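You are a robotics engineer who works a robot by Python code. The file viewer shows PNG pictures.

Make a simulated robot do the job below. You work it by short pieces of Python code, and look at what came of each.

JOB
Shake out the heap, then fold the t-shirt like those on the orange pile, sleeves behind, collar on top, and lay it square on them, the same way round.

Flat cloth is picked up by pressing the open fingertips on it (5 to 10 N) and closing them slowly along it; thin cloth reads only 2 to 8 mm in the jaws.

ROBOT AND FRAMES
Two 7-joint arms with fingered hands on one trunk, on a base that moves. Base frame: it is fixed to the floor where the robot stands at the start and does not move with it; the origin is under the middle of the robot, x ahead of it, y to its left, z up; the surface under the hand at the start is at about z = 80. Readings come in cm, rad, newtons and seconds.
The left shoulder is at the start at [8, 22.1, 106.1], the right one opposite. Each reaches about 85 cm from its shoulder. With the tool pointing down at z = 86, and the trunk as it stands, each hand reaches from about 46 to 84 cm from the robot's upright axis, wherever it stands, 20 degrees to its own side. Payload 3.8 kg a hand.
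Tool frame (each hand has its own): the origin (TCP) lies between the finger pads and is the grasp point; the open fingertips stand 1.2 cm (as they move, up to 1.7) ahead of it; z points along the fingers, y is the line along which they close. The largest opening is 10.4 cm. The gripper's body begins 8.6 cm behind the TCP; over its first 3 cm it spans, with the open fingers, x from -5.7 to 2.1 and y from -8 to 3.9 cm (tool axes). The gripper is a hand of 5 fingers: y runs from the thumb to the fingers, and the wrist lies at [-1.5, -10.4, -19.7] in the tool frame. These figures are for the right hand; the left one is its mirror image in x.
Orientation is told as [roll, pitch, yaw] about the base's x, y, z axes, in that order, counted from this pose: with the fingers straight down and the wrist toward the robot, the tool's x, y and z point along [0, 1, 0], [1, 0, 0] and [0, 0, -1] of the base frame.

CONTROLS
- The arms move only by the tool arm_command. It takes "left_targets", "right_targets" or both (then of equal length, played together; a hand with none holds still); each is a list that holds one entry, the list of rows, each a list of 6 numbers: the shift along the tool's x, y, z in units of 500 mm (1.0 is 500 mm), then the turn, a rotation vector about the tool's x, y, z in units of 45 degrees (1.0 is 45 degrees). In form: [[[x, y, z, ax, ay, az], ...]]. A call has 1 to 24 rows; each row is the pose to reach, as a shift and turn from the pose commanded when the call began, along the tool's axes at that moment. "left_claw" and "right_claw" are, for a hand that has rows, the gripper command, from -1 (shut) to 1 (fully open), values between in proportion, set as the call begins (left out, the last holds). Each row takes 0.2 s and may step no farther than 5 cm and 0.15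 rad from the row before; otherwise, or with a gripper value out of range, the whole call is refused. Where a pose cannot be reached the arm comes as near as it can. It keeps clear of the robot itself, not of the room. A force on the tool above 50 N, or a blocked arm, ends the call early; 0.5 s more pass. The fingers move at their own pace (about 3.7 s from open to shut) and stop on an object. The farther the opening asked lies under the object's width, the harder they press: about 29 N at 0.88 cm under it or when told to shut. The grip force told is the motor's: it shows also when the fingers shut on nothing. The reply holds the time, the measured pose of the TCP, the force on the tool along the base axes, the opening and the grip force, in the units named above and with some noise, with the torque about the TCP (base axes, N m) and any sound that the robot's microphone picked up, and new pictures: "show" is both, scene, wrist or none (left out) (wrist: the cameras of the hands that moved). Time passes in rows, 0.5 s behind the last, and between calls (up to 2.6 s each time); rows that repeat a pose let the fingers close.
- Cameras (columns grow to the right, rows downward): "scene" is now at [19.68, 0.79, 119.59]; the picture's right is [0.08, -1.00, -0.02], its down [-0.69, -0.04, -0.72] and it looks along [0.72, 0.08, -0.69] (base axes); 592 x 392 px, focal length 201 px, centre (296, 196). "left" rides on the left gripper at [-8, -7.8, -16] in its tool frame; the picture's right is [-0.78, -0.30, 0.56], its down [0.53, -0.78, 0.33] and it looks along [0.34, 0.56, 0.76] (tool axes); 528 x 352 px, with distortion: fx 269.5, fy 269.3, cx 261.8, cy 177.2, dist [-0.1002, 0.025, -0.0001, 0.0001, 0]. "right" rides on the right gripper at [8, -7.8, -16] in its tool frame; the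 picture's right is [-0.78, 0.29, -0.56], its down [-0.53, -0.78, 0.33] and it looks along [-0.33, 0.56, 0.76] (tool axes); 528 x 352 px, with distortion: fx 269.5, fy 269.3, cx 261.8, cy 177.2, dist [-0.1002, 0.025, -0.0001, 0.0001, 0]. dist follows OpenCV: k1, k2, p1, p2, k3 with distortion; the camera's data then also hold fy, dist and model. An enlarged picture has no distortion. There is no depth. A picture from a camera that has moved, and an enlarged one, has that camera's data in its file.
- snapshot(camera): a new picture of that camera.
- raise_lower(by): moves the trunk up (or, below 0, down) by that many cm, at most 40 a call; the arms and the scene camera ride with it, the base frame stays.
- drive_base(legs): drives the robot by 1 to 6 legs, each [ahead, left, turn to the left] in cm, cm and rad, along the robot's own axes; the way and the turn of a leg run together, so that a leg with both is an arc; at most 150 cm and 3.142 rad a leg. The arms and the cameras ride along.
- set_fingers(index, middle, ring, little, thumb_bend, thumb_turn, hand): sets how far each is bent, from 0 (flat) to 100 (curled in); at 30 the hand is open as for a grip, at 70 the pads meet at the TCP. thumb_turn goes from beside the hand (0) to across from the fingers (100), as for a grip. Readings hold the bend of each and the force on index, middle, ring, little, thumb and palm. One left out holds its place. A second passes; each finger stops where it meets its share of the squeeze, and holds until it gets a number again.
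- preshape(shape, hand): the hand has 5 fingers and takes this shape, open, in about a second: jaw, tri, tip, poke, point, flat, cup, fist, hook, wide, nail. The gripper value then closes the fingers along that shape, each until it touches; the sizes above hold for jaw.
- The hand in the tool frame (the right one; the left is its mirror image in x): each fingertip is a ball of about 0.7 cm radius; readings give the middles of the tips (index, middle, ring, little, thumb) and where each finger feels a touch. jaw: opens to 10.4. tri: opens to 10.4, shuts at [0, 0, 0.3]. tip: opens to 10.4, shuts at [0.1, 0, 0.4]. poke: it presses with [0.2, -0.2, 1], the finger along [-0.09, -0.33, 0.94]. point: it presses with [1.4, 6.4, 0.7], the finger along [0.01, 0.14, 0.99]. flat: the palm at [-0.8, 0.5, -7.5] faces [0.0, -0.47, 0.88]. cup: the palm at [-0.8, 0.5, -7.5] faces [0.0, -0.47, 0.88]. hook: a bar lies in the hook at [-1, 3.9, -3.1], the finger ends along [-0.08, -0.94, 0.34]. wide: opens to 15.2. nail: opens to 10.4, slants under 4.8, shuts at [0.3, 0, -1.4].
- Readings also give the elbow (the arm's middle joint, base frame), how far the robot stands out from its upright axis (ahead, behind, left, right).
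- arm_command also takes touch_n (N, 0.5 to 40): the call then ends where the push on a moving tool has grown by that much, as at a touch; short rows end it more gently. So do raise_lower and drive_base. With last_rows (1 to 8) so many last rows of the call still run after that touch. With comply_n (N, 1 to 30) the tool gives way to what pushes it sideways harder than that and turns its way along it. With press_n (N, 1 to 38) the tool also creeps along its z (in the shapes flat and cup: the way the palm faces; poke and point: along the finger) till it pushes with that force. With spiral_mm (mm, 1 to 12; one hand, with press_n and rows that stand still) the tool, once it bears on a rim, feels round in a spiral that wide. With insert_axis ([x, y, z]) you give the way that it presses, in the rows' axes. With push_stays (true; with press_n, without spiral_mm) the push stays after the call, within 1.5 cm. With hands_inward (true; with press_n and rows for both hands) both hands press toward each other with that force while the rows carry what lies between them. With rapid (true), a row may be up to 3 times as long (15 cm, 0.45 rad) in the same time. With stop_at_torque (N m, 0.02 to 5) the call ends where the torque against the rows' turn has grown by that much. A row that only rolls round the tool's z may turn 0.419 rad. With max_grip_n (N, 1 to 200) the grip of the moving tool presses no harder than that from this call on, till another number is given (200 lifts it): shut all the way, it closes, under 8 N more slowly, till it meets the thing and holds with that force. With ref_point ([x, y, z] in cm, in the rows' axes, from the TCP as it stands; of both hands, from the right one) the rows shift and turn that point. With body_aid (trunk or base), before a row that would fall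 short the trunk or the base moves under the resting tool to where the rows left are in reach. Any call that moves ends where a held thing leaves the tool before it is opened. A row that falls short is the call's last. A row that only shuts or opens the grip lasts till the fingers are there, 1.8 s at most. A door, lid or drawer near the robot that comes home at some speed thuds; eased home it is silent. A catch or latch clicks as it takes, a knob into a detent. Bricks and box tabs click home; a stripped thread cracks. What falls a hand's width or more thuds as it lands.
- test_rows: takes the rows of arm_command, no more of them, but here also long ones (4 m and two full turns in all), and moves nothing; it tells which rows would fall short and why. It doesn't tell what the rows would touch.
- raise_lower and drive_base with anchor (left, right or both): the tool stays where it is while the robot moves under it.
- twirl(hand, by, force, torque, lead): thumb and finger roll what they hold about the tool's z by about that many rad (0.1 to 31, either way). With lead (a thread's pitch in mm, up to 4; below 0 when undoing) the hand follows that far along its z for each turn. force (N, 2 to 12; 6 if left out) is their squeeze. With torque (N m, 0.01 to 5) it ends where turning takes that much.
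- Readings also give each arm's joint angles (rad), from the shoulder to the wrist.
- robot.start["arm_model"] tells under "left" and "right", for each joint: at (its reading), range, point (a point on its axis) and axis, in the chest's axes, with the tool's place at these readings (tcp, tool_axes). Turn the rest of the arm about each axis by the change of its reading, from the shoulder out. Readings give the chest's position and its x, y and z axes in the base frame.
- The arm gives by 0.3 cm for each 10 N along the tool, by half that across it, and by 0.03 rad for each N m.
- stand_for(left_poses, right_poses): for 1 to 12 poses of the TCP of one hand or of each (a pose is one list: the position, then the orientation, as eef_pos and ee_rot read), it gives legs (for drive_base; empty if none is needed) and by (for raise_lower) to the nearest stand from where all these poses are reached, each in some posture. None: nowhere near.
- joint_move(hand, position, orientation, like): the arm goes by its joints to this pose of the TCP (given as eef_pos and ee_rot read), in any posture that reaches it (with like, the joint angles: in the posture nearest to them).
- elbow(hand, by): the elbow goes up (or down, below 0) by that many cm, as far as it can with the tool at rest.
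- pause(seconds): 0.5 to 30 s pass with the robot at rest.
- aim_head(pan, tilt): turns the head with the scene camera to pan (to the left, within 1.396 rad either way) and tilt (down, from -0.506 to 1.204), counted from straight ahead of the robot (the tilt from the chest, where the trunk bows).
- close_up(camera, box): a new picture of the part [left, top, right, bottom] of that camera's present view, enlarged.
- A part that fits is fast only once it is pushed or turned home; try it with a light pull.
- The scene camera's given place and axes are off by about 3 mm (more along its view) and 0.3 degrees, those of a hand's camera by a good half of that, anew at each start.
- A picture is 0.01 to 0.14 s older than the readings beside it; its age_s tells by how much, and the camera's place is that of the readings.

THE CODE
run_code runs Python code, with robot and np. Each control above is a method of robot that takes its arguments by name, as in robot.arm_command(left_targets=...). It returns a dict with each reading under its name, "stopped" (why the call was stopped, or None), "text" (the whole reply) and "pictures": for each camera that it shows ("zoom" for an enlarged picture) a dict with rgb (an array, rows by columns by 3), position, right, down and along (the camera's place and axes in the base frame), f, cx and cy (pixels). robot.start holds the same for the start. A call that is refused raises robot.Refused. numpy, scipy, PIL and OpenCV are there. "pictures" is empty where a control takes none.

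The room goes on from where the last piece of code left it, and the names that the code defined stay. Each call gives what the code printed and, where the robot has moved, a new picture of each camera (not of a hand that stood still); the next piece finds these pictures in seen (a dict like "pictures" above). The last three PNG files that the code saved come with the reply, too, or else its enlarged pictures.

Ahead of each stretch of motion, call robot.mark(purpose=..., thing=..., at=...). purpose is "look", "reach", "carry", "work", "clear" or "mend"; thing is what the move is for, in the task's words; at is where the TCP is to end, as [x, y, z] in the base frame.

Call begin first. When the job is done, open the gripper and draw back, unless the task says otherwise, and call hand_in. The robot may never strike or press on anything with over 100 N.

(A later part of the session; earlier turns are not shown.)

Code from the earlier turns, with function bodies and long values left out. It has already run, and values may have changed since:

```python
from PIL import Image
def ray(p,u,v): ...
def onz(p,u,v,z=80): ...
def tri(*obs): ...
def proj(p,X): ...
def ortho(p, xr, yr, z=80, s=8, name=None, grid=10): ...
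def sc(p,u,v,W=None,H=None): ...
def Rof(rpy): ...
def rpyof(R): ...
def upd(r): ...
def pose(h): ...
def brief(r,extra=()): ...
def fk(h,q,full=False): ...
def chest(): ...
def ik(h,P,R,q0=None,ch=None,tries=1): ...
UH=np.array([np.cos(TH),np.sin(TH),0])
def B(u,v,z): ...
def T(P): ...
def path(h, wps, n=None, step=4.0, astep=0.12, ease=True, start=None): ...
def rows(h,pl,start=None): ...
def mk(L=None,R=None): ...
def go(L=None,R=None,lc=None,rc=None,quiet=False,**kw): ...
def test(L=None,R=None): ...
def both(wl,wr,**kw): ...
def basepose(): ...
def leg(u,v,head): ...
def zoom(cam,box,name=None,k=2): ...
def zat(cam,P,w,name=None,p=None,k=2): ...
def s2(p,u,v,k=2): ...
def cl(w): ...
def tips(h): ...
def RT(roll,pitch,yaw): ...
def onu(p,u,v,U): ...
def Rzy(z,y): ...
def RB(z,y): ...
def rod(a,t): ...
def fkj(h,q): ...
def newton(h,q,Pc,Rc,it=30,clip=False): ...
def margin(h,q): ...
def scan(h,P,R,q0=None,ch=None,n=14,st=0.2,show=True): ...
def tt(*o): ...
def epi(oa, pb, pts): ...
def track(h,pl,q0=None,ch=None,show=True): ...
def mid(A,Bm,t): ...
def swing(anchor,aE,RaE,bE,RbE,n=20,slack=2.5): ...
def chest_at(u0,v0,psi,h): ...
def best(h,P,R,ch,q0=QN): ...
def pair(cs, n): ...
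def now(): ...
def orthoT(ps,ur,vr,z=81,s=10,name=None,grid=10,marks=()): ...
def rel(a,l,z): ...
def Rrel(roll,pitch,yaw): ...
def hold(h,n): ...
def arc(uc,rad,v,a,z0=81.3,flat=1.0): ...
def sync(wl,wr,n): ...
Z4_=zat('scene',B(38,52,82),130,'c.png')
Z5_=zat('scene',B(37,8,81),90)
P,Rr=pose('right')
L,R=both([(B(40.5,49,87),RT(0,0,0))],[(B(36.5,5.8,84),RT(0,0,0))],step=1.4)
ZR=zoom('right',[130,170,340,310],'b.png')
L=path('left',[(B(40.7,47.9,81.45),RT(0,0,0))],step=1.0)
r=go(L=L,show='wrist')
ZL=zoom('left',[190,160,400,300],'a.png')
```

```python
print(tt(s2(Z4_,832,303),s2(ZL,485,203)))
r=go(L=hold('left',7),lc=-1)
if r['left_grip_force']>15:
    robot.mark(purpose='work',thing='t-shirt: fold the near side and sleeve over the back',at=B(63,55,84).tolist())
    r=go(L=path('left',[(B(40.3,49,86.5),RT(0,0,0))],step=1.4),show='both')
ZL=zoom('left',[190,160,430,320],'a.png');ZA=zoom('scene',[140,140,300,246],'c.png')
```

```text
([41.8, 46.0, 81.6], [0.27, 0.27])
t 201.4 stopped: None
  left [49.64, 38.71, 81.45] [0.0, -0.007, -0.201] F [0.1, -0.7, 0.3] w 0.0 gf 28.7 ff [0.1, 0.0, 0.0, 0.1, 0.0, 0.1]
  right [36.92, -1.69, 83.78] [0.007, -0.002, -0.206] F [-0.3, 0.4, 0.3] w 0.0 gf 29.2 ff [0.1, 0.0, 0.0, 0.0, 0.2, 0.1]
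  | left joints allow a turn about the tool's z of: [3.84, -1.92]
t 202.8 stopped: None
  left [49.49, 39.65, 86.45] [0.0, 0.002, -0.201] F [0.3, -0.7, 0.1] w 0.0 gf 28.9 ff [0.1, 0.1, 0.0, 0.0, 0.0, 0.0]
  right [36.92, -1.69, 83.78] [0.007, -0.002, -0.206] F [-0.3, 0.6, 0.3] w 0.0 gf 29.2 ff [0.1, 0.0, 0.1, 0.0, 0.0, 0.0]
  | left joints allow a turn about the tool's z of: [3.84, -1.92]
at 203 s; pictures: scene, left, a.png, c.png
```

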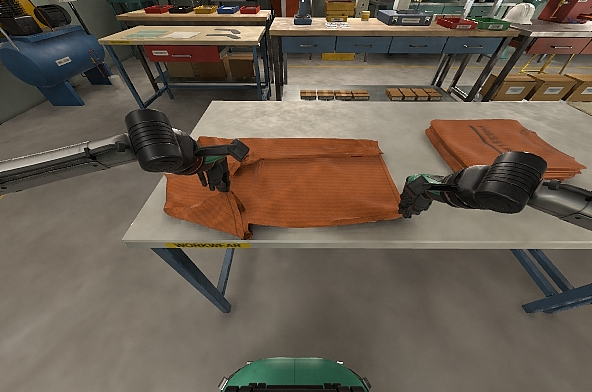

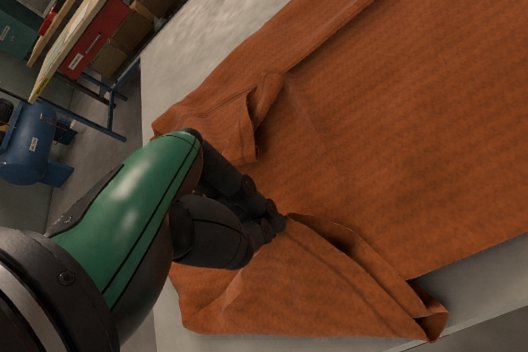

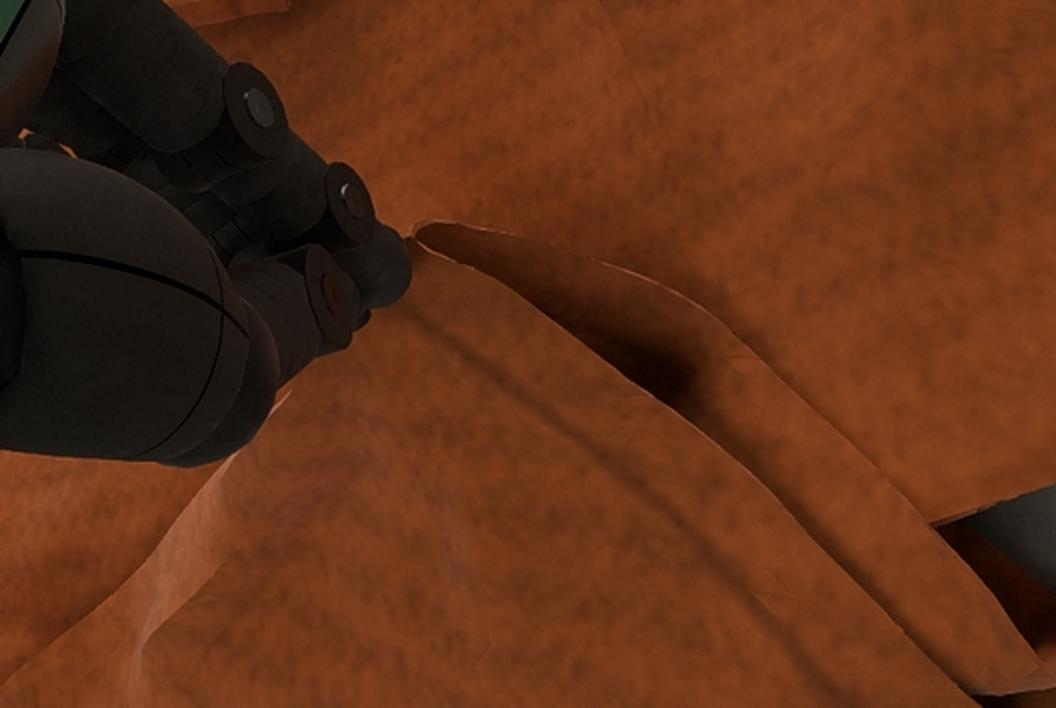

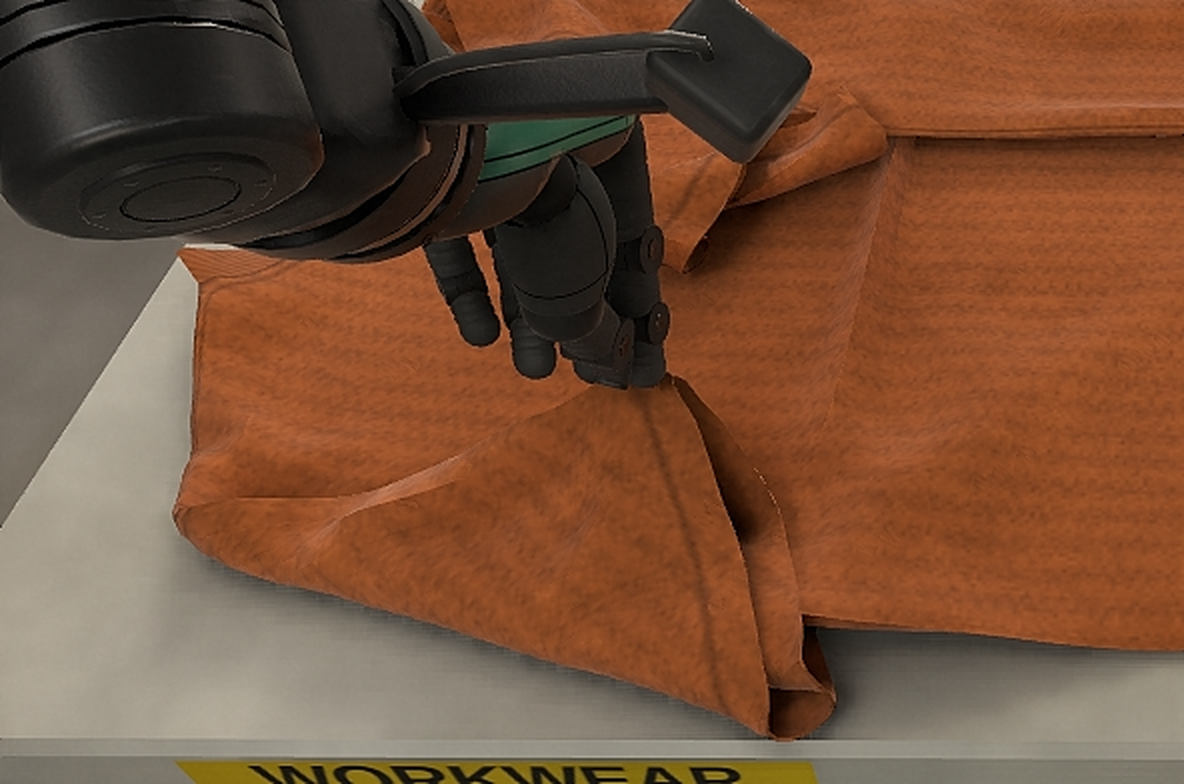

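```python
wl=[(B(36.5,53,94),RT(0,0,0)),(B(38,56.5,100.5),RT(0,0,0))]
wr=[(B(37.8,5.5,86),RT(0,0,0)),(B(40.5,5.2,88),RT(0,0.05,0))]
L,R=sync(wl,wr,9)
r=go(L=L,R=R,show='both');S9=r['pictures']['scene']
ZA=zoom('scene',[140,90,440,288],'a.png')
```

```text
t 208.1 stopped: None
  left [48.81, 47.55, 100.51] [0.004, 0.003, -0.209] F [0.4, -0.5, -0.3] w 0.0 gf 29.2 ff [0.1, 0.0, 0.1, 0.0, 0.1, 0.0]
  right [40.79, -3.21, 88.01] [-0.002, 0.05, -0.206] F [-0.2, 0.6, -0.1] w 0.0 gf 29.3 ff [0.1, 0.0, 0.0, 0.0, 0.0, 0.1]
  | left joints allow a turn about the tool's z of: [3.491, -2.443]
  | right joints allow a turn about the tool's z of: [2.443, -3.491]
at 208 s; pictures: scene, right, left, a.png
```

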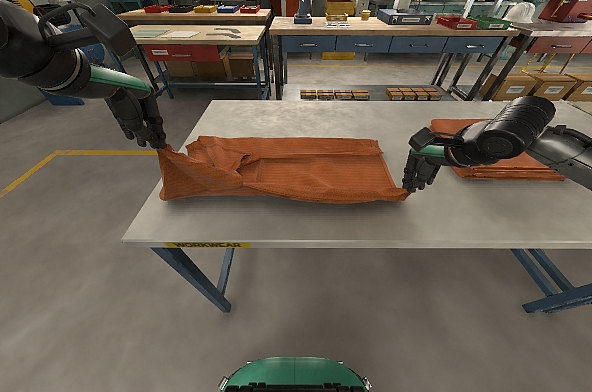

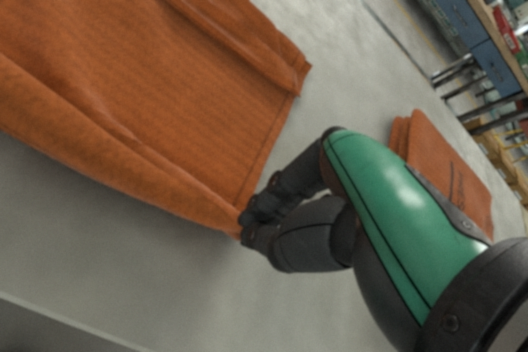

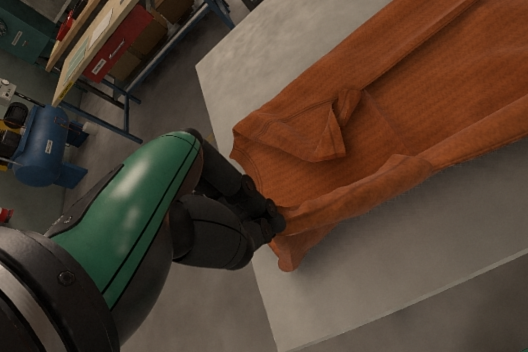

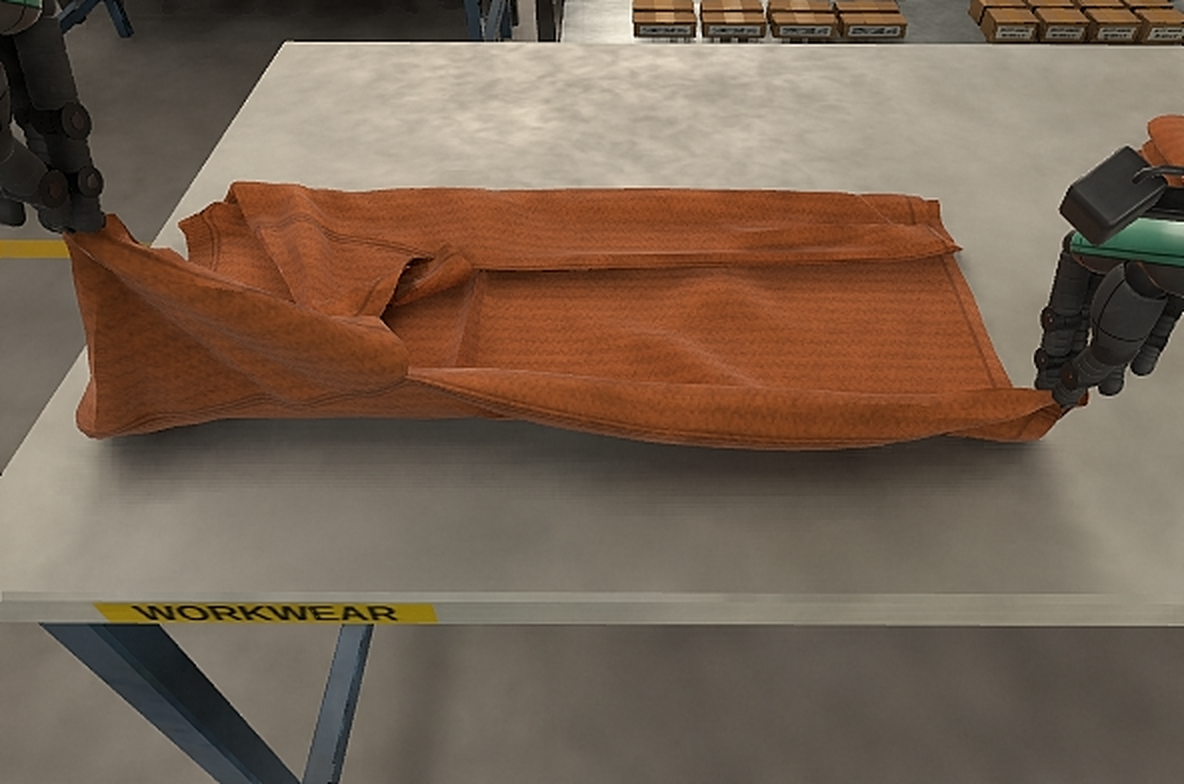

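```python
print([T(onz(*s2(ZA,*q),82)).round(1).tolist() for q in [(92,437),(250,418),(480,418),(1035,440)]])
wl=[(B(46,57.2,100),RT(0,0.0,0)),(B(54,57.2,96),RT(0,0.03,0)),(B(60,57.2,90),RT(0,0.05,0)),(B(62.6,57.2,85),RT(0,0.08,0))]
wr=[(B(43.8,4.8,88.6),RT(0,0.1,0)),(B(47,4.7,87.8),RT(0,0.2,0)),(B(49.4,4.7,86),RT(0,0.3,0)),(B(50.5,4.7,84),RT(0,0.35,0))]
L,R=sync(wl,wr,14)
t=test(L=L,R=R)
if 'fall short' not in t['text']:
    r=go(L=L,R=R,show='both');S9=r['pictures']['scene']
    ZA=zoom('scene',[140,90,440,288],'a.png')
    orthoT([S9,ZA],(25,85),(-10,80),z=82,name='b.png');
```

```text
[[41.0, 66.5, 82.0], [42.7, 56.7, 82.0], [42.7, 41.3, 82.0], [40.8, 4.9, 82.0]]
every row is in reach
left fingertips at the last pose, as now bent (base frame): [[72.7, 42.4, 84.8], [73.5, 44.1, 84.3], [73.5, 45.8, 85.0], [74.1, 47.1, 86.2], [73.0, 43.3, 85.0]]
right fingertips at the last pose, as now bent (base frame): [[50.7, -5.2, 83.3], [50.3, -6.7, 83.4], [49.6, -8.5, 84.0], [50.0, -10.0, 85.0], [49.7, -5.8, 83.8]]
t 214.2 stopped: None
  left [72.97, 43.03, 85.04] [-0.003, 0.082, -0.211] F [-0.1, -0.2, 0.3] w 0.0 gf 29.5 ff [0.0, 0.0, 0.0, 0.0, 0.1, 0.0]
  right [50.34, -5.79, 83.92] [0.002, 0.353, -0.204] F [-0.4, 0.6, 0.4] w 0.0 gf 28.7 ff [0.1, 0.1, 0.0, 0.0, 0.0, 0.0]
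  | left joints allow a turn about the tool's z of: [0.698, -1.047]
  | right joints allow a turn about the tool's z of: [1.745, -1.222]
at 214 s; pictures: scene, right, left, a.png, b.png
```

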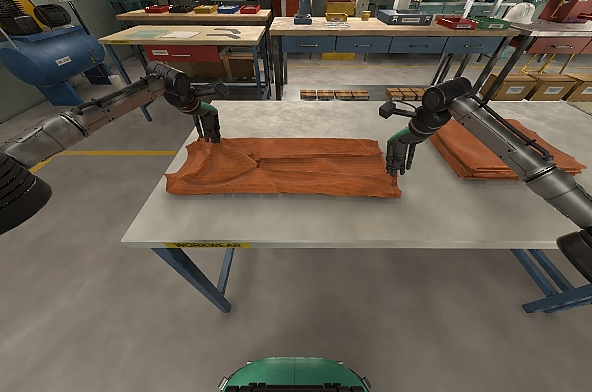

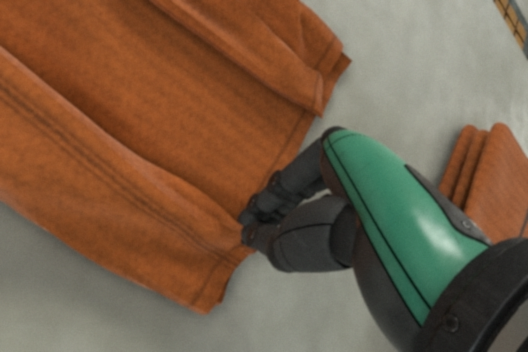

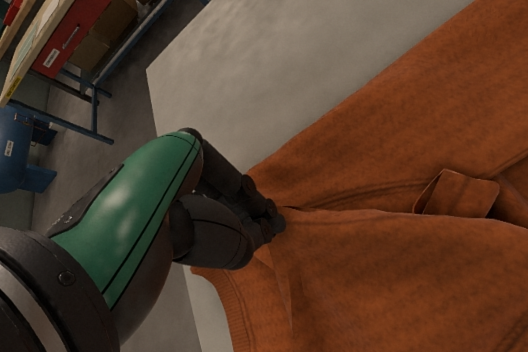

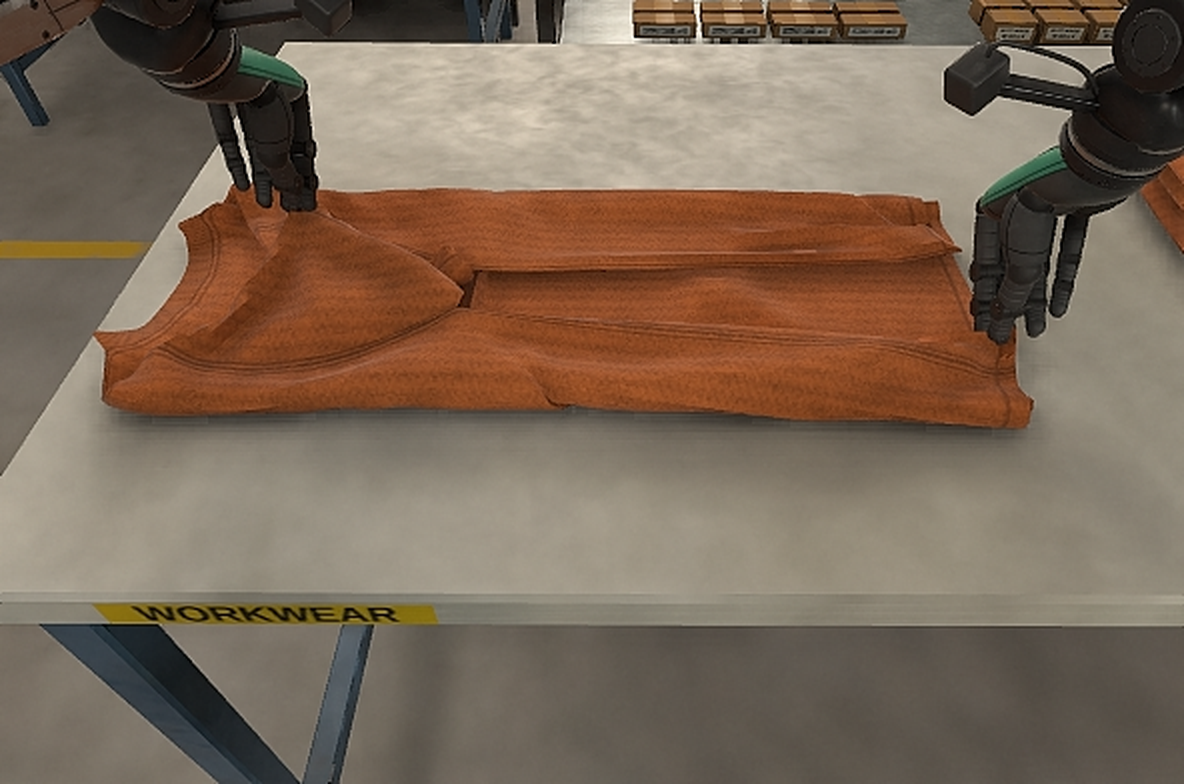

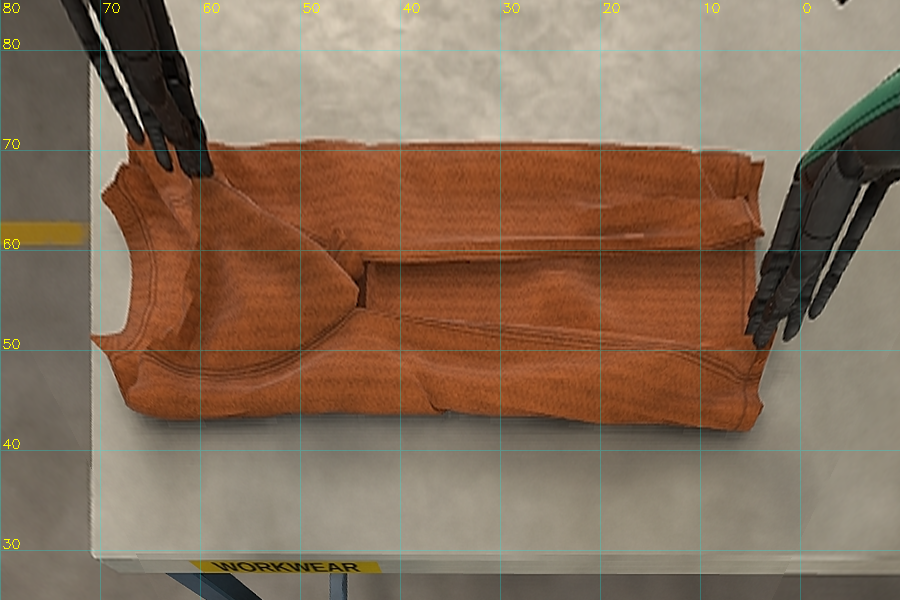

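```python
L,R=sync([(B(63.0,57.2,83.8),RT(0,0.08,0))],[(B(52.8,4.9,83.2),RT(0,0.35,0))],4)
r=go(L=L,R=R,quiet=True)
robot.mark(purpose='clear',thing='t-shirt: let go of the near side',at=B(60,64,96).tolist())
wl=[(B(63.6,57.2,84.6),RT(0,0.03,0)),(B(64,58,88),RT(0,0,0)),(B(56,65,98),RT(0,-0.1,0))]
wr=[(B(54,4.9,83.4),RT(0,0.25,0)),(B(56.5,4.8,84),RT(0,0.15,0)),(B(52,-2,97),RT(0,-0.1,0))]
L,R=sync(wl,wr,12);L=hold('left',4)+L;R=hold('right',4)+R
t=test(L=L,R=R)
if 'fall short' not in t['text']:
    r=go(L=L,R=R,lc=cl(3),rc=cl(3),show='both');S9=r['pictures']['scene']
    ZA=zoom('scene',[150,100,420,279],'a.png')
    orthoT([S9,ZA],(25,85),(-10,80),z=82,name='b.png');
    ZL=zoom('left',[230,130,528,329],'c.png')
```

```text
every row is in reach
left fingertips at the last pose, as now bent (base frame): [[68.0, 51.4, 97.8], [68.8, 53.1, 97.4], [68.7, 54.8, 98.1], [69.1, 56.2, 99.3], [68.2, 52.3, 98.0]]
right fingertips at the last pose, as now bent (base frame): [[51.1, -12.1, 96.6], [50.7, -13.5, 96.6], [49.8, -15.2, 97.1], [49.6, -16.7, 98.3], [50.1, -12.6, 96.7]]
t 220.7 stopped: None
  left [68.19, 52.09, 98.1] [0.003, -0.094, -0.209] F [0.5, -1.0, -0.2] w 2.75 gf 0.0 ff [0.0, 0.0, 0.0, 0.0, 0.0, 0.0]
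  right [50.44, -12.55, 97.02] [-0.007, -0.101, -0.211] F [-0.4, 0.5, 0.1] w 3.12 gf 0.1 ff [0.1, 0.0, 0.1, 0.0, 0.0, 0.0]
  | left joints allow a turn about the tool's z of: [1.396, -1.92]
  | right joints allow a turn about the tool's z of: [2.443, -1.745]
at 221 s; pictures: scene, right, left, a.png, b.png, c.png
```

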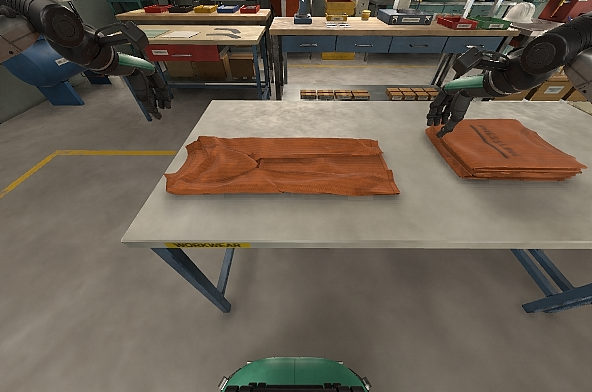

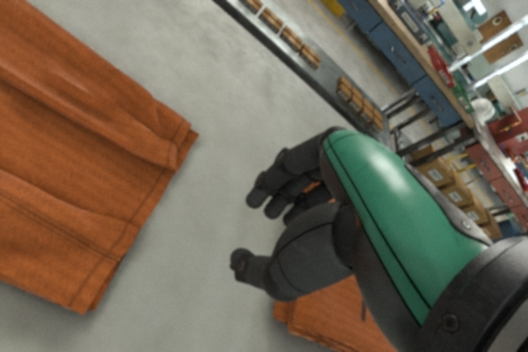

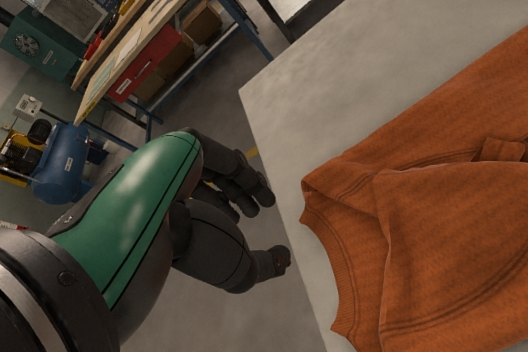

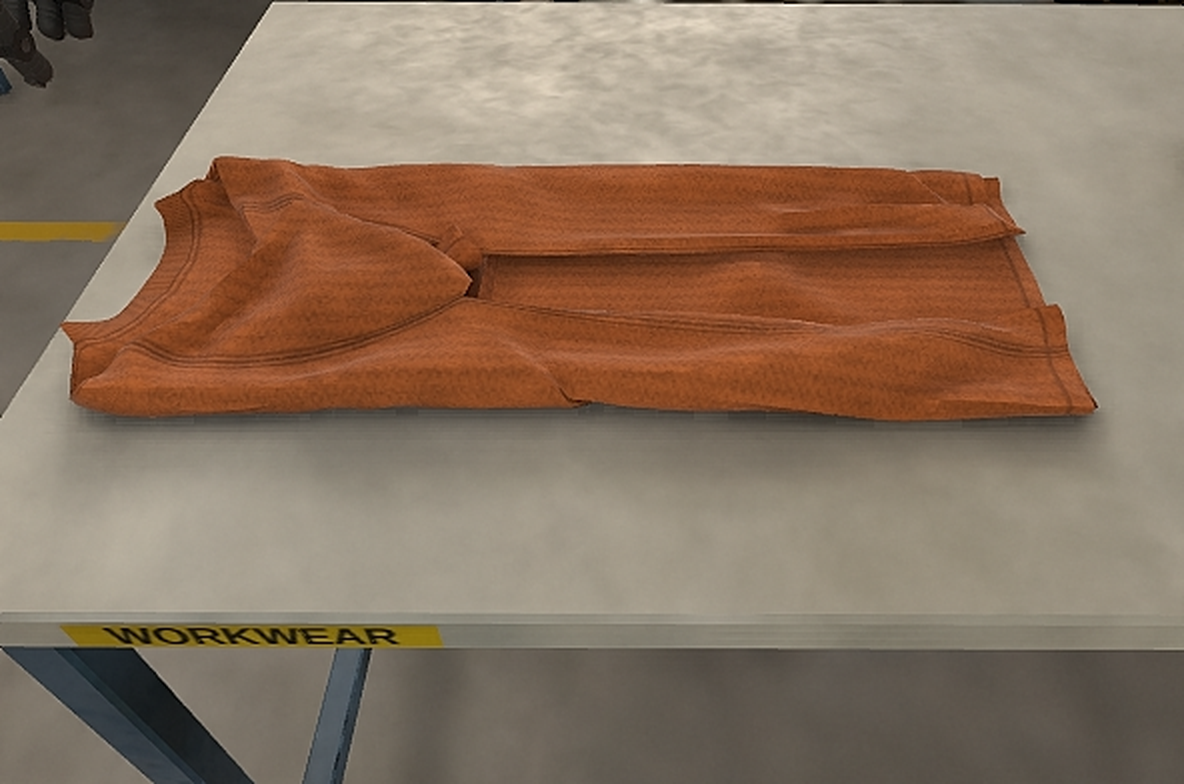

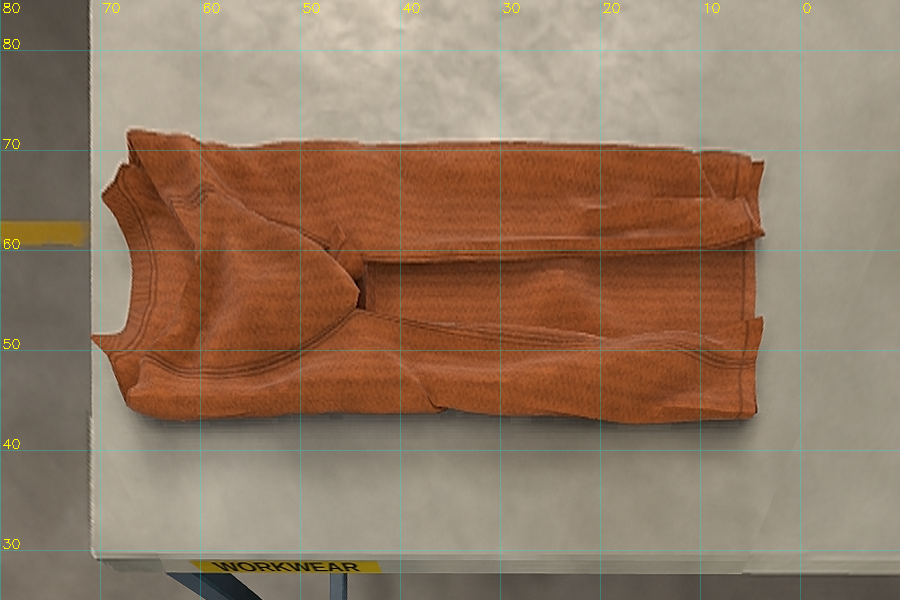

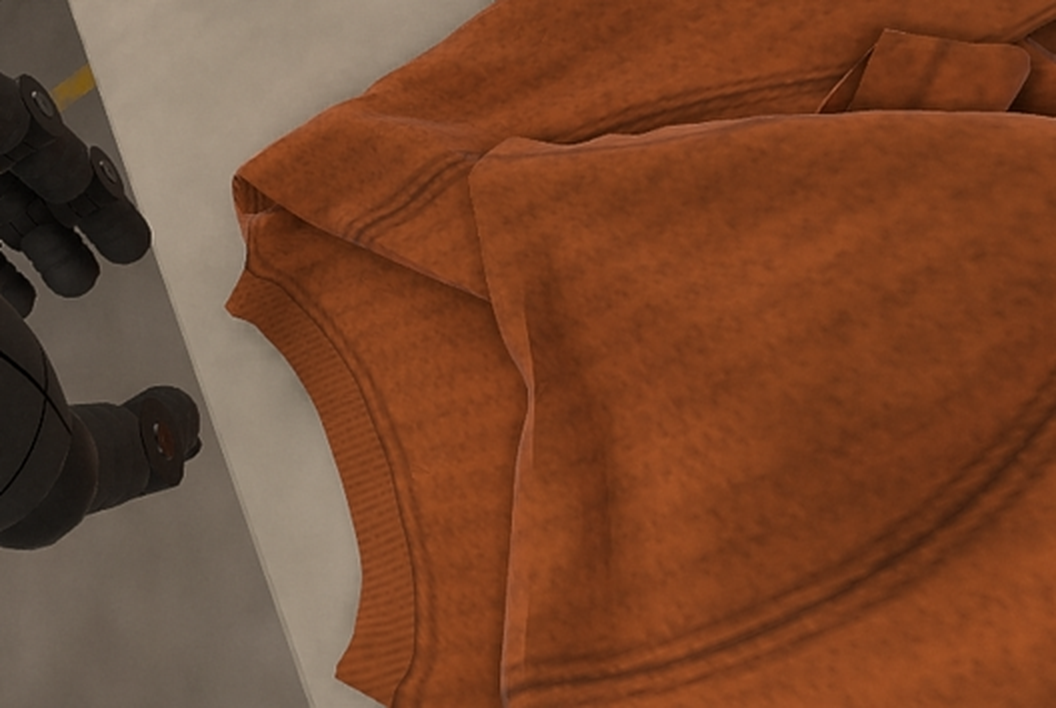

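```python
import itertools,time
t0=time.time()
def bm(h,p,rs,ch):
    b=-9;arg=None
    for r_ in rs:
        m=best(h,B(*p),RT(*r_),ch)[0]
        if m>b:b=m;arg=r_
    return b,arg
for u0,v0,psi in [(0,28,0.2),(0,28,0.4),(3,24,0.5),(0,22,0.5),(0,18,0.6),(3,20,0.7),(3,32,0.3)]:
    ch=chest_at(u0,v0,psi,1.7)
    print((u0,v0,psi),'L0',[bm('left',(45,5,82),[(0,0,y)],ch)[0] for y in(0,0.5,1.0)],'R0',[bm('right',(68.5,5,82),[(0,0,y)],ch)[0] for y in(0,0.5,1.0)],
      'L1',[bm('left',(45,65,84),[(0,0.1,y)],ch)[0] for y in(0.5,1.0,1.4)],'R1',[bm('right',(68.5,65,84),[(0,0,y)],ch)[0] for y in(0.5,1.0,1.4)])
print(time.time()-t0)
```

```text
(0, 28, 0.2) L0 [-0.12, -0.37, -9] R0 [0.89, 1.03, 0.97] L1 [0.41, 0.46, 0.39] R1 [-9, -9, -9]
(0, 28, 0.4) L0 [-0.37, -0.81, -9] R0 [0.73, 0.87, 0.96] L1 [0.59, 0.59, 0.49] R1 [-9, -9, -9]
(3, 24, 0.5) L0 [-0.27, -0.5, -9] R0 [0.52, 0.64, 0.85] L1 [0.62, 0.62, 0.49] R1 [-9, -9, -9]
(0, 22, 0.5) L0 [-0.23, -0.47, -9] R0 [0.64, 0.75, 0.97] L1 [0.78, 0.61, 0.49] R1 [-9, -9, -9]
(0, 18, 0.6) L0 [-0.19, -0.4, -0.85] R0 [0.57, 0.67, 0.88] L1 [0.86, 0.7, 0.58] R1 [-9, -9, -9]
(3, 20, 0.7) L0 [-0.31, -0.52, -9] R0 [0.41, 0.52, 0.63] L1 [0.85, 0.69, 0.57] R1 [-9, -9, -9]
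(3, 32, 0.3) L0 [-0.39, -9, -9] R0 [0.71, 0.85, 0.95] L1 [0.34, 0.41, 0.37] R1 [-9, -9, -9]
1.1683752536773682
at 221 s; pictures: none, as the robot has not moved
```

```python
Z1_=zat('scene',B(62,63,83),80,'c.png')
Rc=RT(0,-0.25,0)
test(L=path('left',[(B(67.3,63.3,88),Rc),(B(67.3,63.3,82.3),Rc),(B(70.5,65,82.5),RT(0,-0.35,0))],step=2.5))
print('corner',tt(s2(ZA,216,158),s2(ZL,234,178)),'rib',tt(s2(ZA,182,195),s2(ZL,246,270)),'nearrib',tt(s2(ZA,74,344),s2(ZL,393,705)))
```

```text
every row is in reach
left fingertips at the last pose, as now bent (base frame): [[84.3, 48.2, 82.9], [84.7, 49.9, 82.9], [85.0, 51.5, 83.3], [85.1, 52.9, 84.5], [80.3, 49.6, 81.4]]
corner ([68.3, 65.3, 84.1], [0.02, 0.02]) rib ([64.6, 66.8, 83.3], [0.15, 0.15]) nearrib ([49.1, 68.5, 82.3], [0.39, 0.39])
at 221 s; pictures: scene, c.png
```

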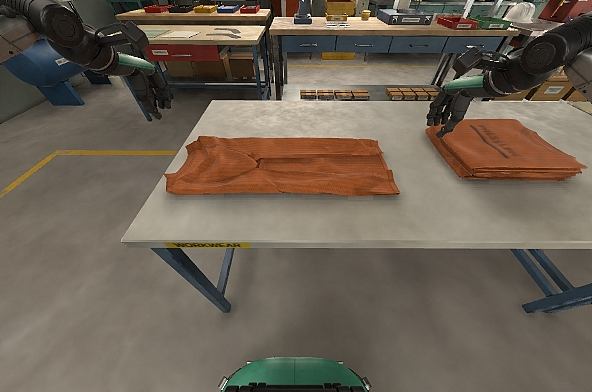

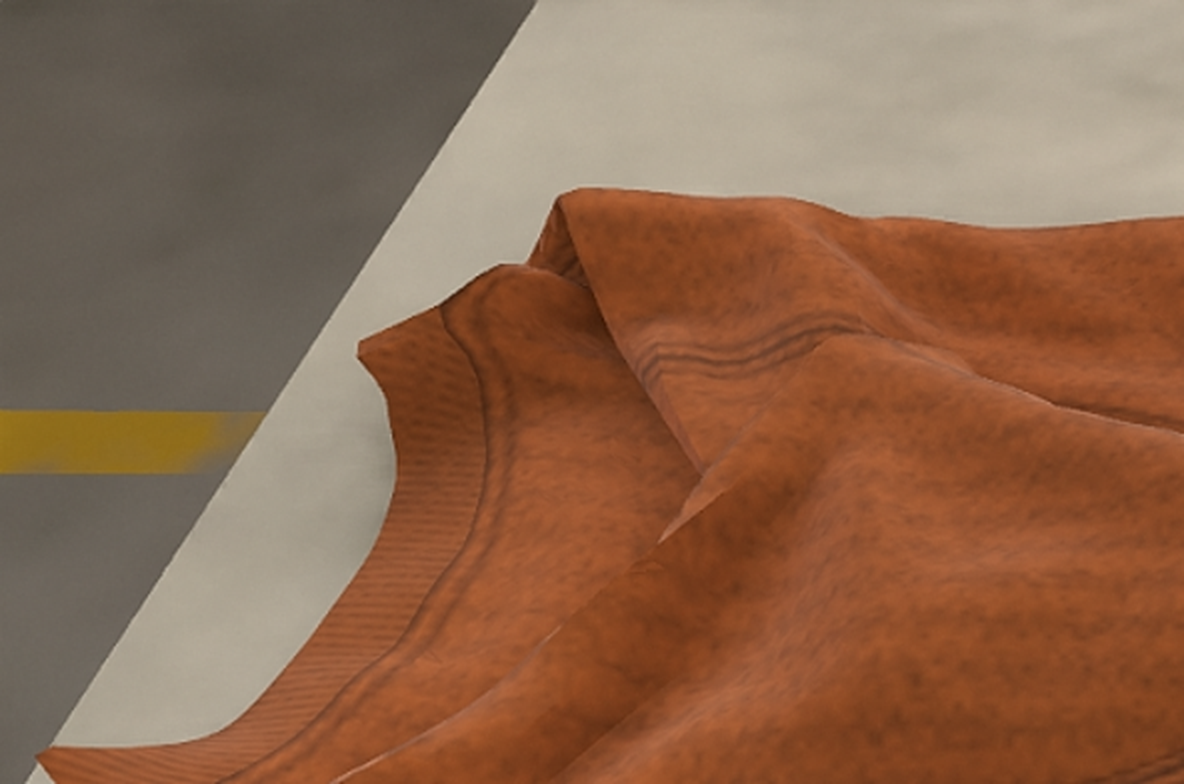

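```python
robot.mark(purpose='work',thing='t-shirt: pull the far shoulder corner square',at=B(70.6,64.8,82).tolist())
Rc=RT(0,-0.2,0)
L=path('left',[(B(67.5,63.4,88),Rc),(B(68.2,63.4,82.5),Rc)],step=2.4)
r=go(L=L,lc=cl(3),show='wrist');zoom('left',[190,160,400,300],'a.png')
r=go(L=hold('left',6),lc=-1)
zoom('left',[190,160,400,300],'b.png');
```

```text
t 223.1 stopped: None
  left [79.69, 48.14, 82.48] [0.002, -0.201, -0.208] F [0.3, -0.5, -0.4] w 2.75 gf 0.0 ff [0.1, 0.1, 0.0, 0.1, 0.0, 0.1]
  right [50.43, -12.54, 97.05] [-0.007, -0.101, -0.211] F [-0.4, 0.6, 0.2] w 3.12 gf 0.1 ff [0.1, 0.0, 0.0, 0.0, 0.0, 0.0]
  | left joints allow a turn about the tool's z of: [0.175, -1.047]
t 225.9 stopped: None
  left [79.71, 48.14, 82.45] [0.002, -0.201, -0.208] F [0.5, -0.5, -0.2] w 0.0 gf 28.9 ff [0.1, 0.1, 0.0, 0.1, 0.0, 0.0]
  right [50.43, -12.54, 97.04] [-0.007, -0.101, -0.211] F [-0.4, 0.6, 0.3] w 3.12 gf 0.2 ff [0.0, 0.0, 0.0, 0.1, 0.0, 0.1]
  | left joints allow a turn about the tool's z of: [0.175, -1.047]
at 226 s; pictures: scene, left, a.png, b.png
```

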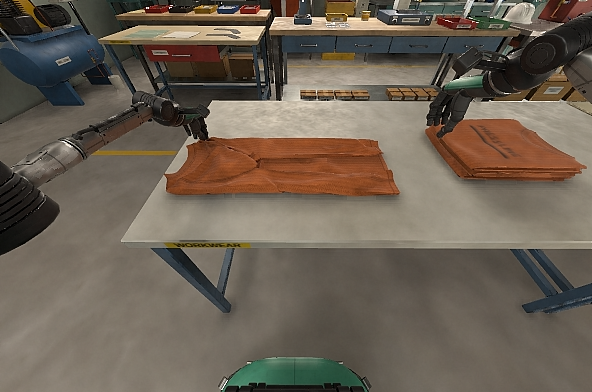

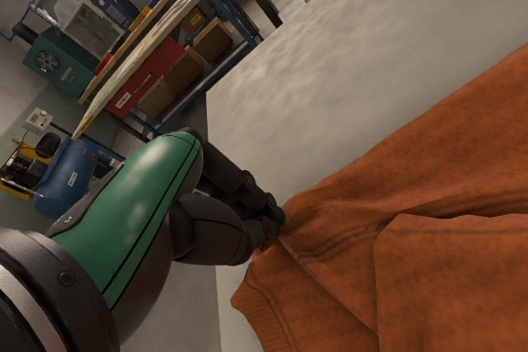

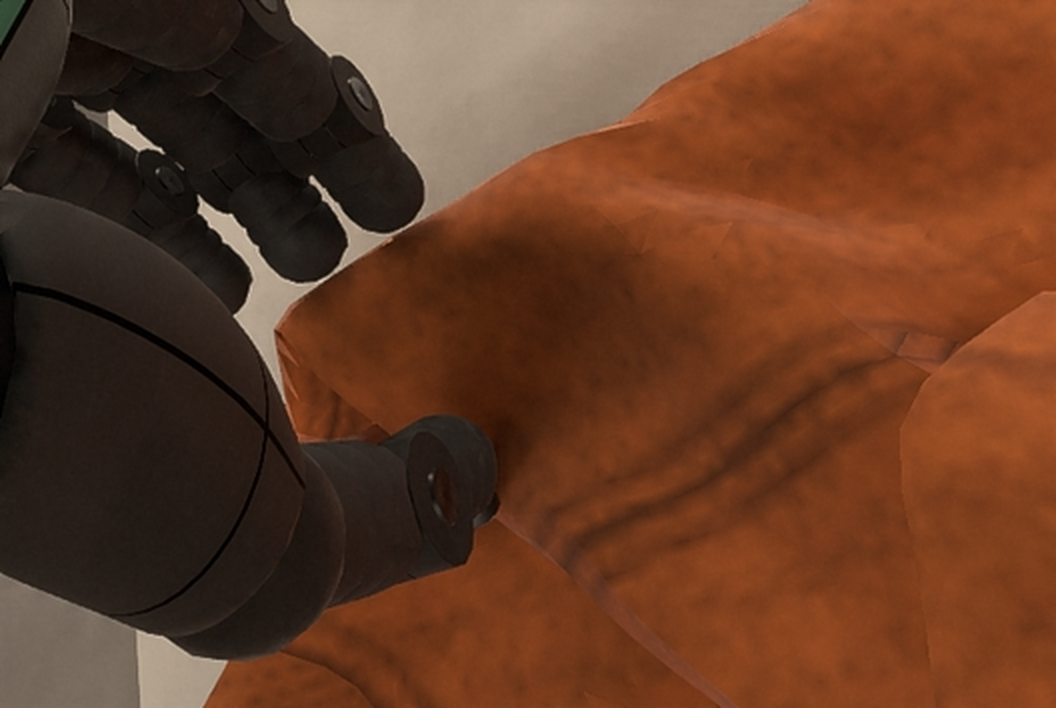

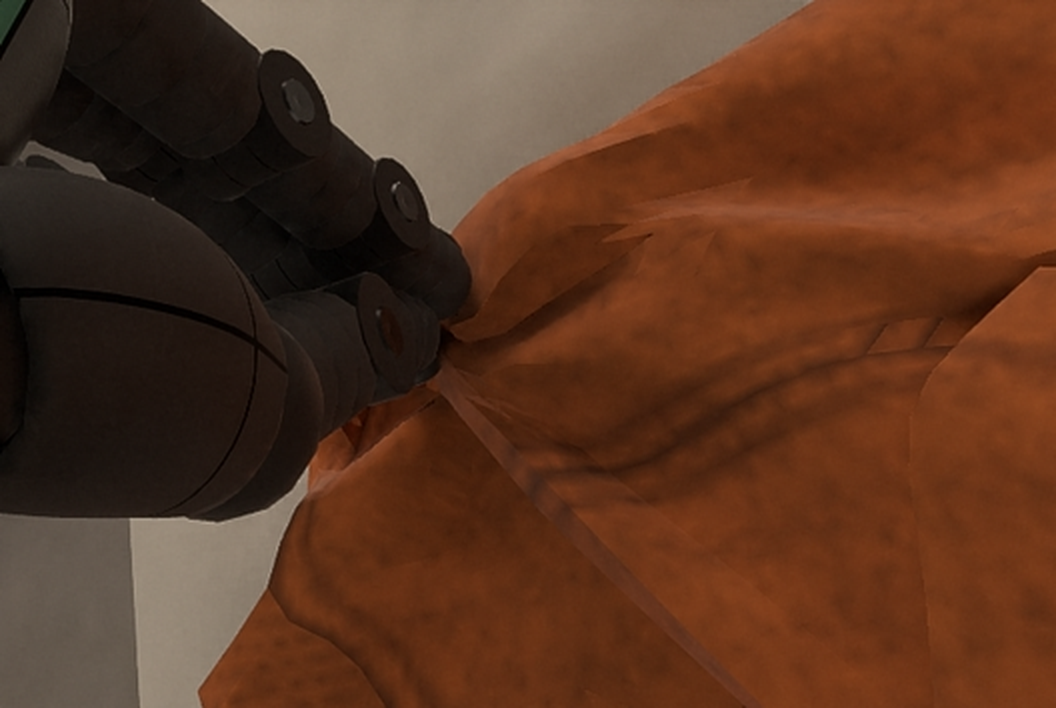

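```python
L=path('left',[(B(70.3,64.8,82.1),RT(0,-0.28,0))],n=4)
t=test(L=L)
r=go(L=L,show='both');zoom('left',[190,160,490,352],'a.png');Z1b=zat('scene',B(58,63,83),110,'c.png')
```

```text
every row is in reach
left fingertips at the last pose, as now bent (base frame): [[82.6, 48.2, 81.8], [82.3, 49.9, 81.8], [82.7, 51.8, 82.1], [82.8, 53.3, 83.4], [82.0, 49.1, 81.9]]
t 227.2 stopped: None
  left [82.06, 49.0, 82.15] [0.0, -0.281, -0.208] F [0.3, -0.7, 0.0] w 0.0 gf 29.5 ff [0.1, 0.0, 0.1, 0.1, 0.0, 0.1]
  right [50.42, -12.54, 97.05] [-0.007, -0.101, -0.211] F [-0.2, 0.8, 0.2] w 3.12 gf 0.0 ff [0.0, 0.0, 0.0, 0.1, 0.0, 0.0]
  | left joints allow a turn about the tool's z of: [0.0, 0.0]
at 227 s; pictures: scene, left, a.png, c.png
```

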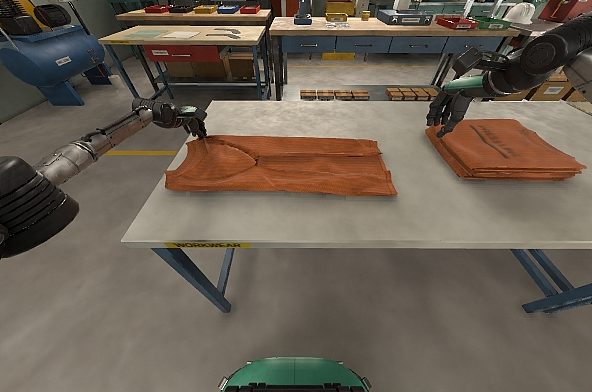

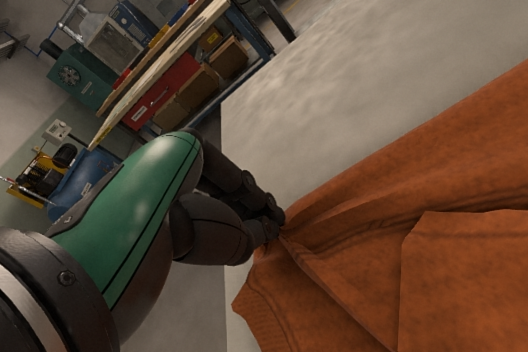

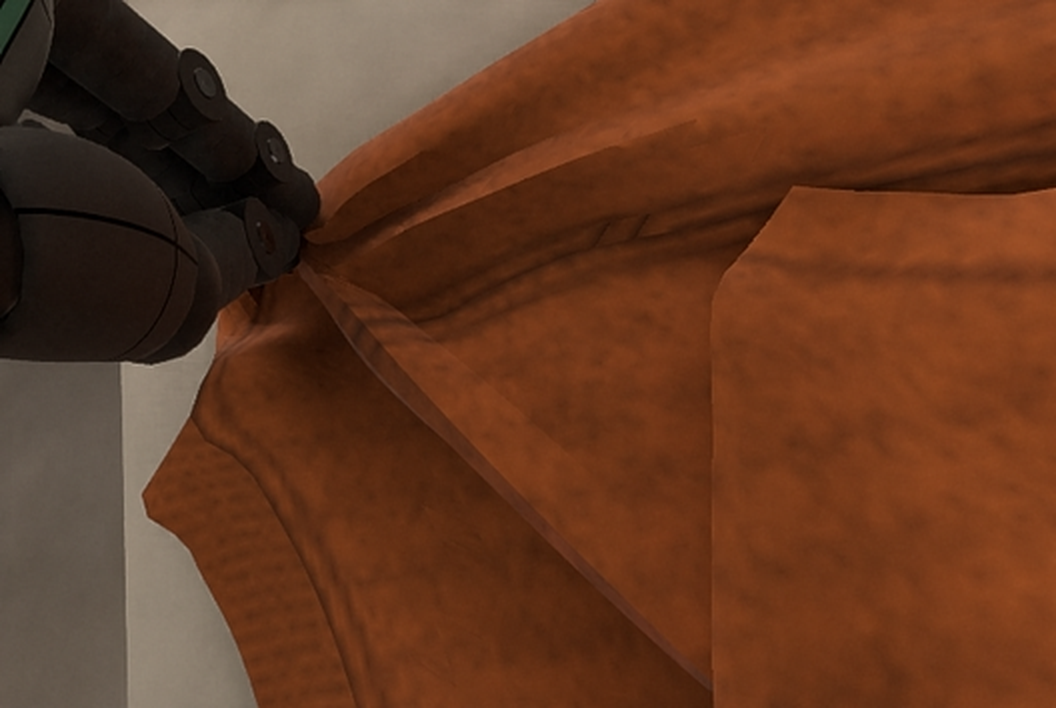

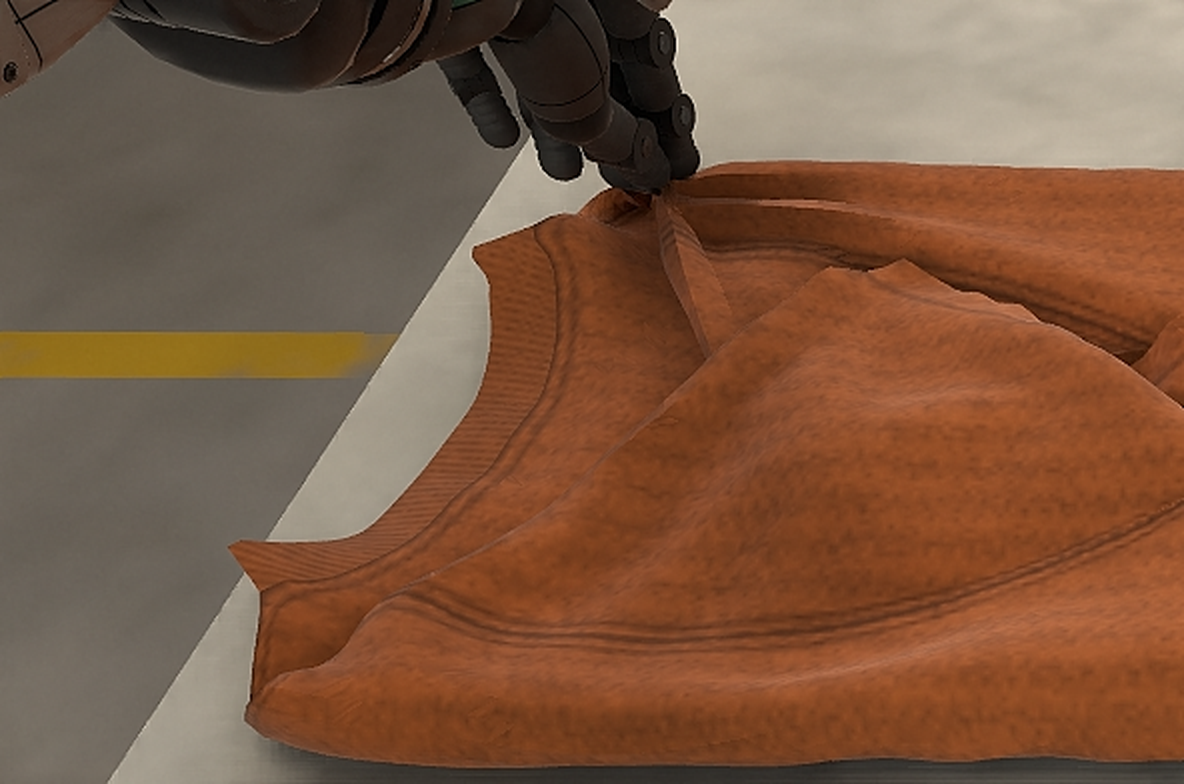

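```python
robot.mark(purpose='clear',thing='t-shirt: let go of the shoulder corner',at=B(50,52,99).tolist())
L=hold('left',4)+path('left',[(B(69.3,64.6,84.5),RT(0,-0.28,0)),(B(64,62,92),RT(0,-0.2,0)),(B(46,50,99),RT(0,-0.1,0))],step=3.2)
R=hold('right',4)+path('right',[(B(47,8,99),RT(0,-0.1,0))],n=len(L)-4)
r=go(L=L,R=R,lc=cl(3.2),show='both')
S9=r['pictures']['scene']
ZA=zoom('scene',[150,100,420,279],'a.png')
orthoT([S9,ZA],(25,85),(-10,80),z=82,name='b.png');
for u0,v0,psi in [(0,-14,0.9),(-3,-16,0.9),(-3,-18,1.0),(0,-18,1.0)]:
    ch=chest_at(u0,v0,psi,1.7)
    print((u0,v0,psi),'L0',[bm('left',(46,6,82),[(0,p,y)],ch)[0] for p,y in((0,0.7),(0,1.0),(0,1.3),(-0.3,1.3))],'R0',[bm('right',(68.5,6,82),[(0,p,y)],ch)[0] for p,y in((0,0.7),(0,1.0),(0,1.3),(-0.3,1.3))],
      'L1',[bm('left',(46,v0+44,84),[(0,p,1.3)],ch)[0] for p in(0,0.3)],'R1',[bm('right',(68.5,v0+44,84),[(0,p,1.3)],ch)[0] for p in(0,0.3)])
```

```text
t 231.8 stopped: None
  left [55.3, 39.43, 99.06] [0.001, -0.098, -0.199] F [0.9, -0.4, -0.2] w 3.13 gf 0.0 ff [0.1, 0.0, 0.1, 0.0, 0.0, 0.0]
  right [47.61, -1.83, 99.06] [0.0, -0.103, -0.206] F [-0.4, 0.3, 0.2] w 3.12 gf 0.0 ff [0.0, 0.1, 0.1, 0.0, 0.0, 0.0]
  | left joints allow a turn about the tool's z of: [3.316, -2.443]
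  | right joints allow a turn about the tool's z of: [2.618, -2.967]
(0, -14, 0.9) L0 [0.18, 0.07, -0.06, -0.14] R0 [0.79, 0.86, 0.99, 0.87] L1 [0.32, 0.24] R1 [0.45, -9]
(-3, -16, 0.9) L0 [0.13, 0.01, -0.13, -0.2] R0 [0.96, 1.04, 1.13, 1.05] L1 [0.17, -9] R1 [-9, -9]
(-3, -18, 1.0) L0 [0.04, -0.09, -0.25, -0.3] R0 [0.92, 1.01, 1.14, 1.01] L1 [-0.09, -9] R1 [0.38, -9]
(0, -18, 1.0) L0 [0.14, 0.02, -0.11, -0.17] R0 [0.8, 0.87, 0.99, 0.87] L1 [0.14, -0.1] R1 [0.74, -9]
at 232 s; pictures: scene, right, left, a.png, b.png
```

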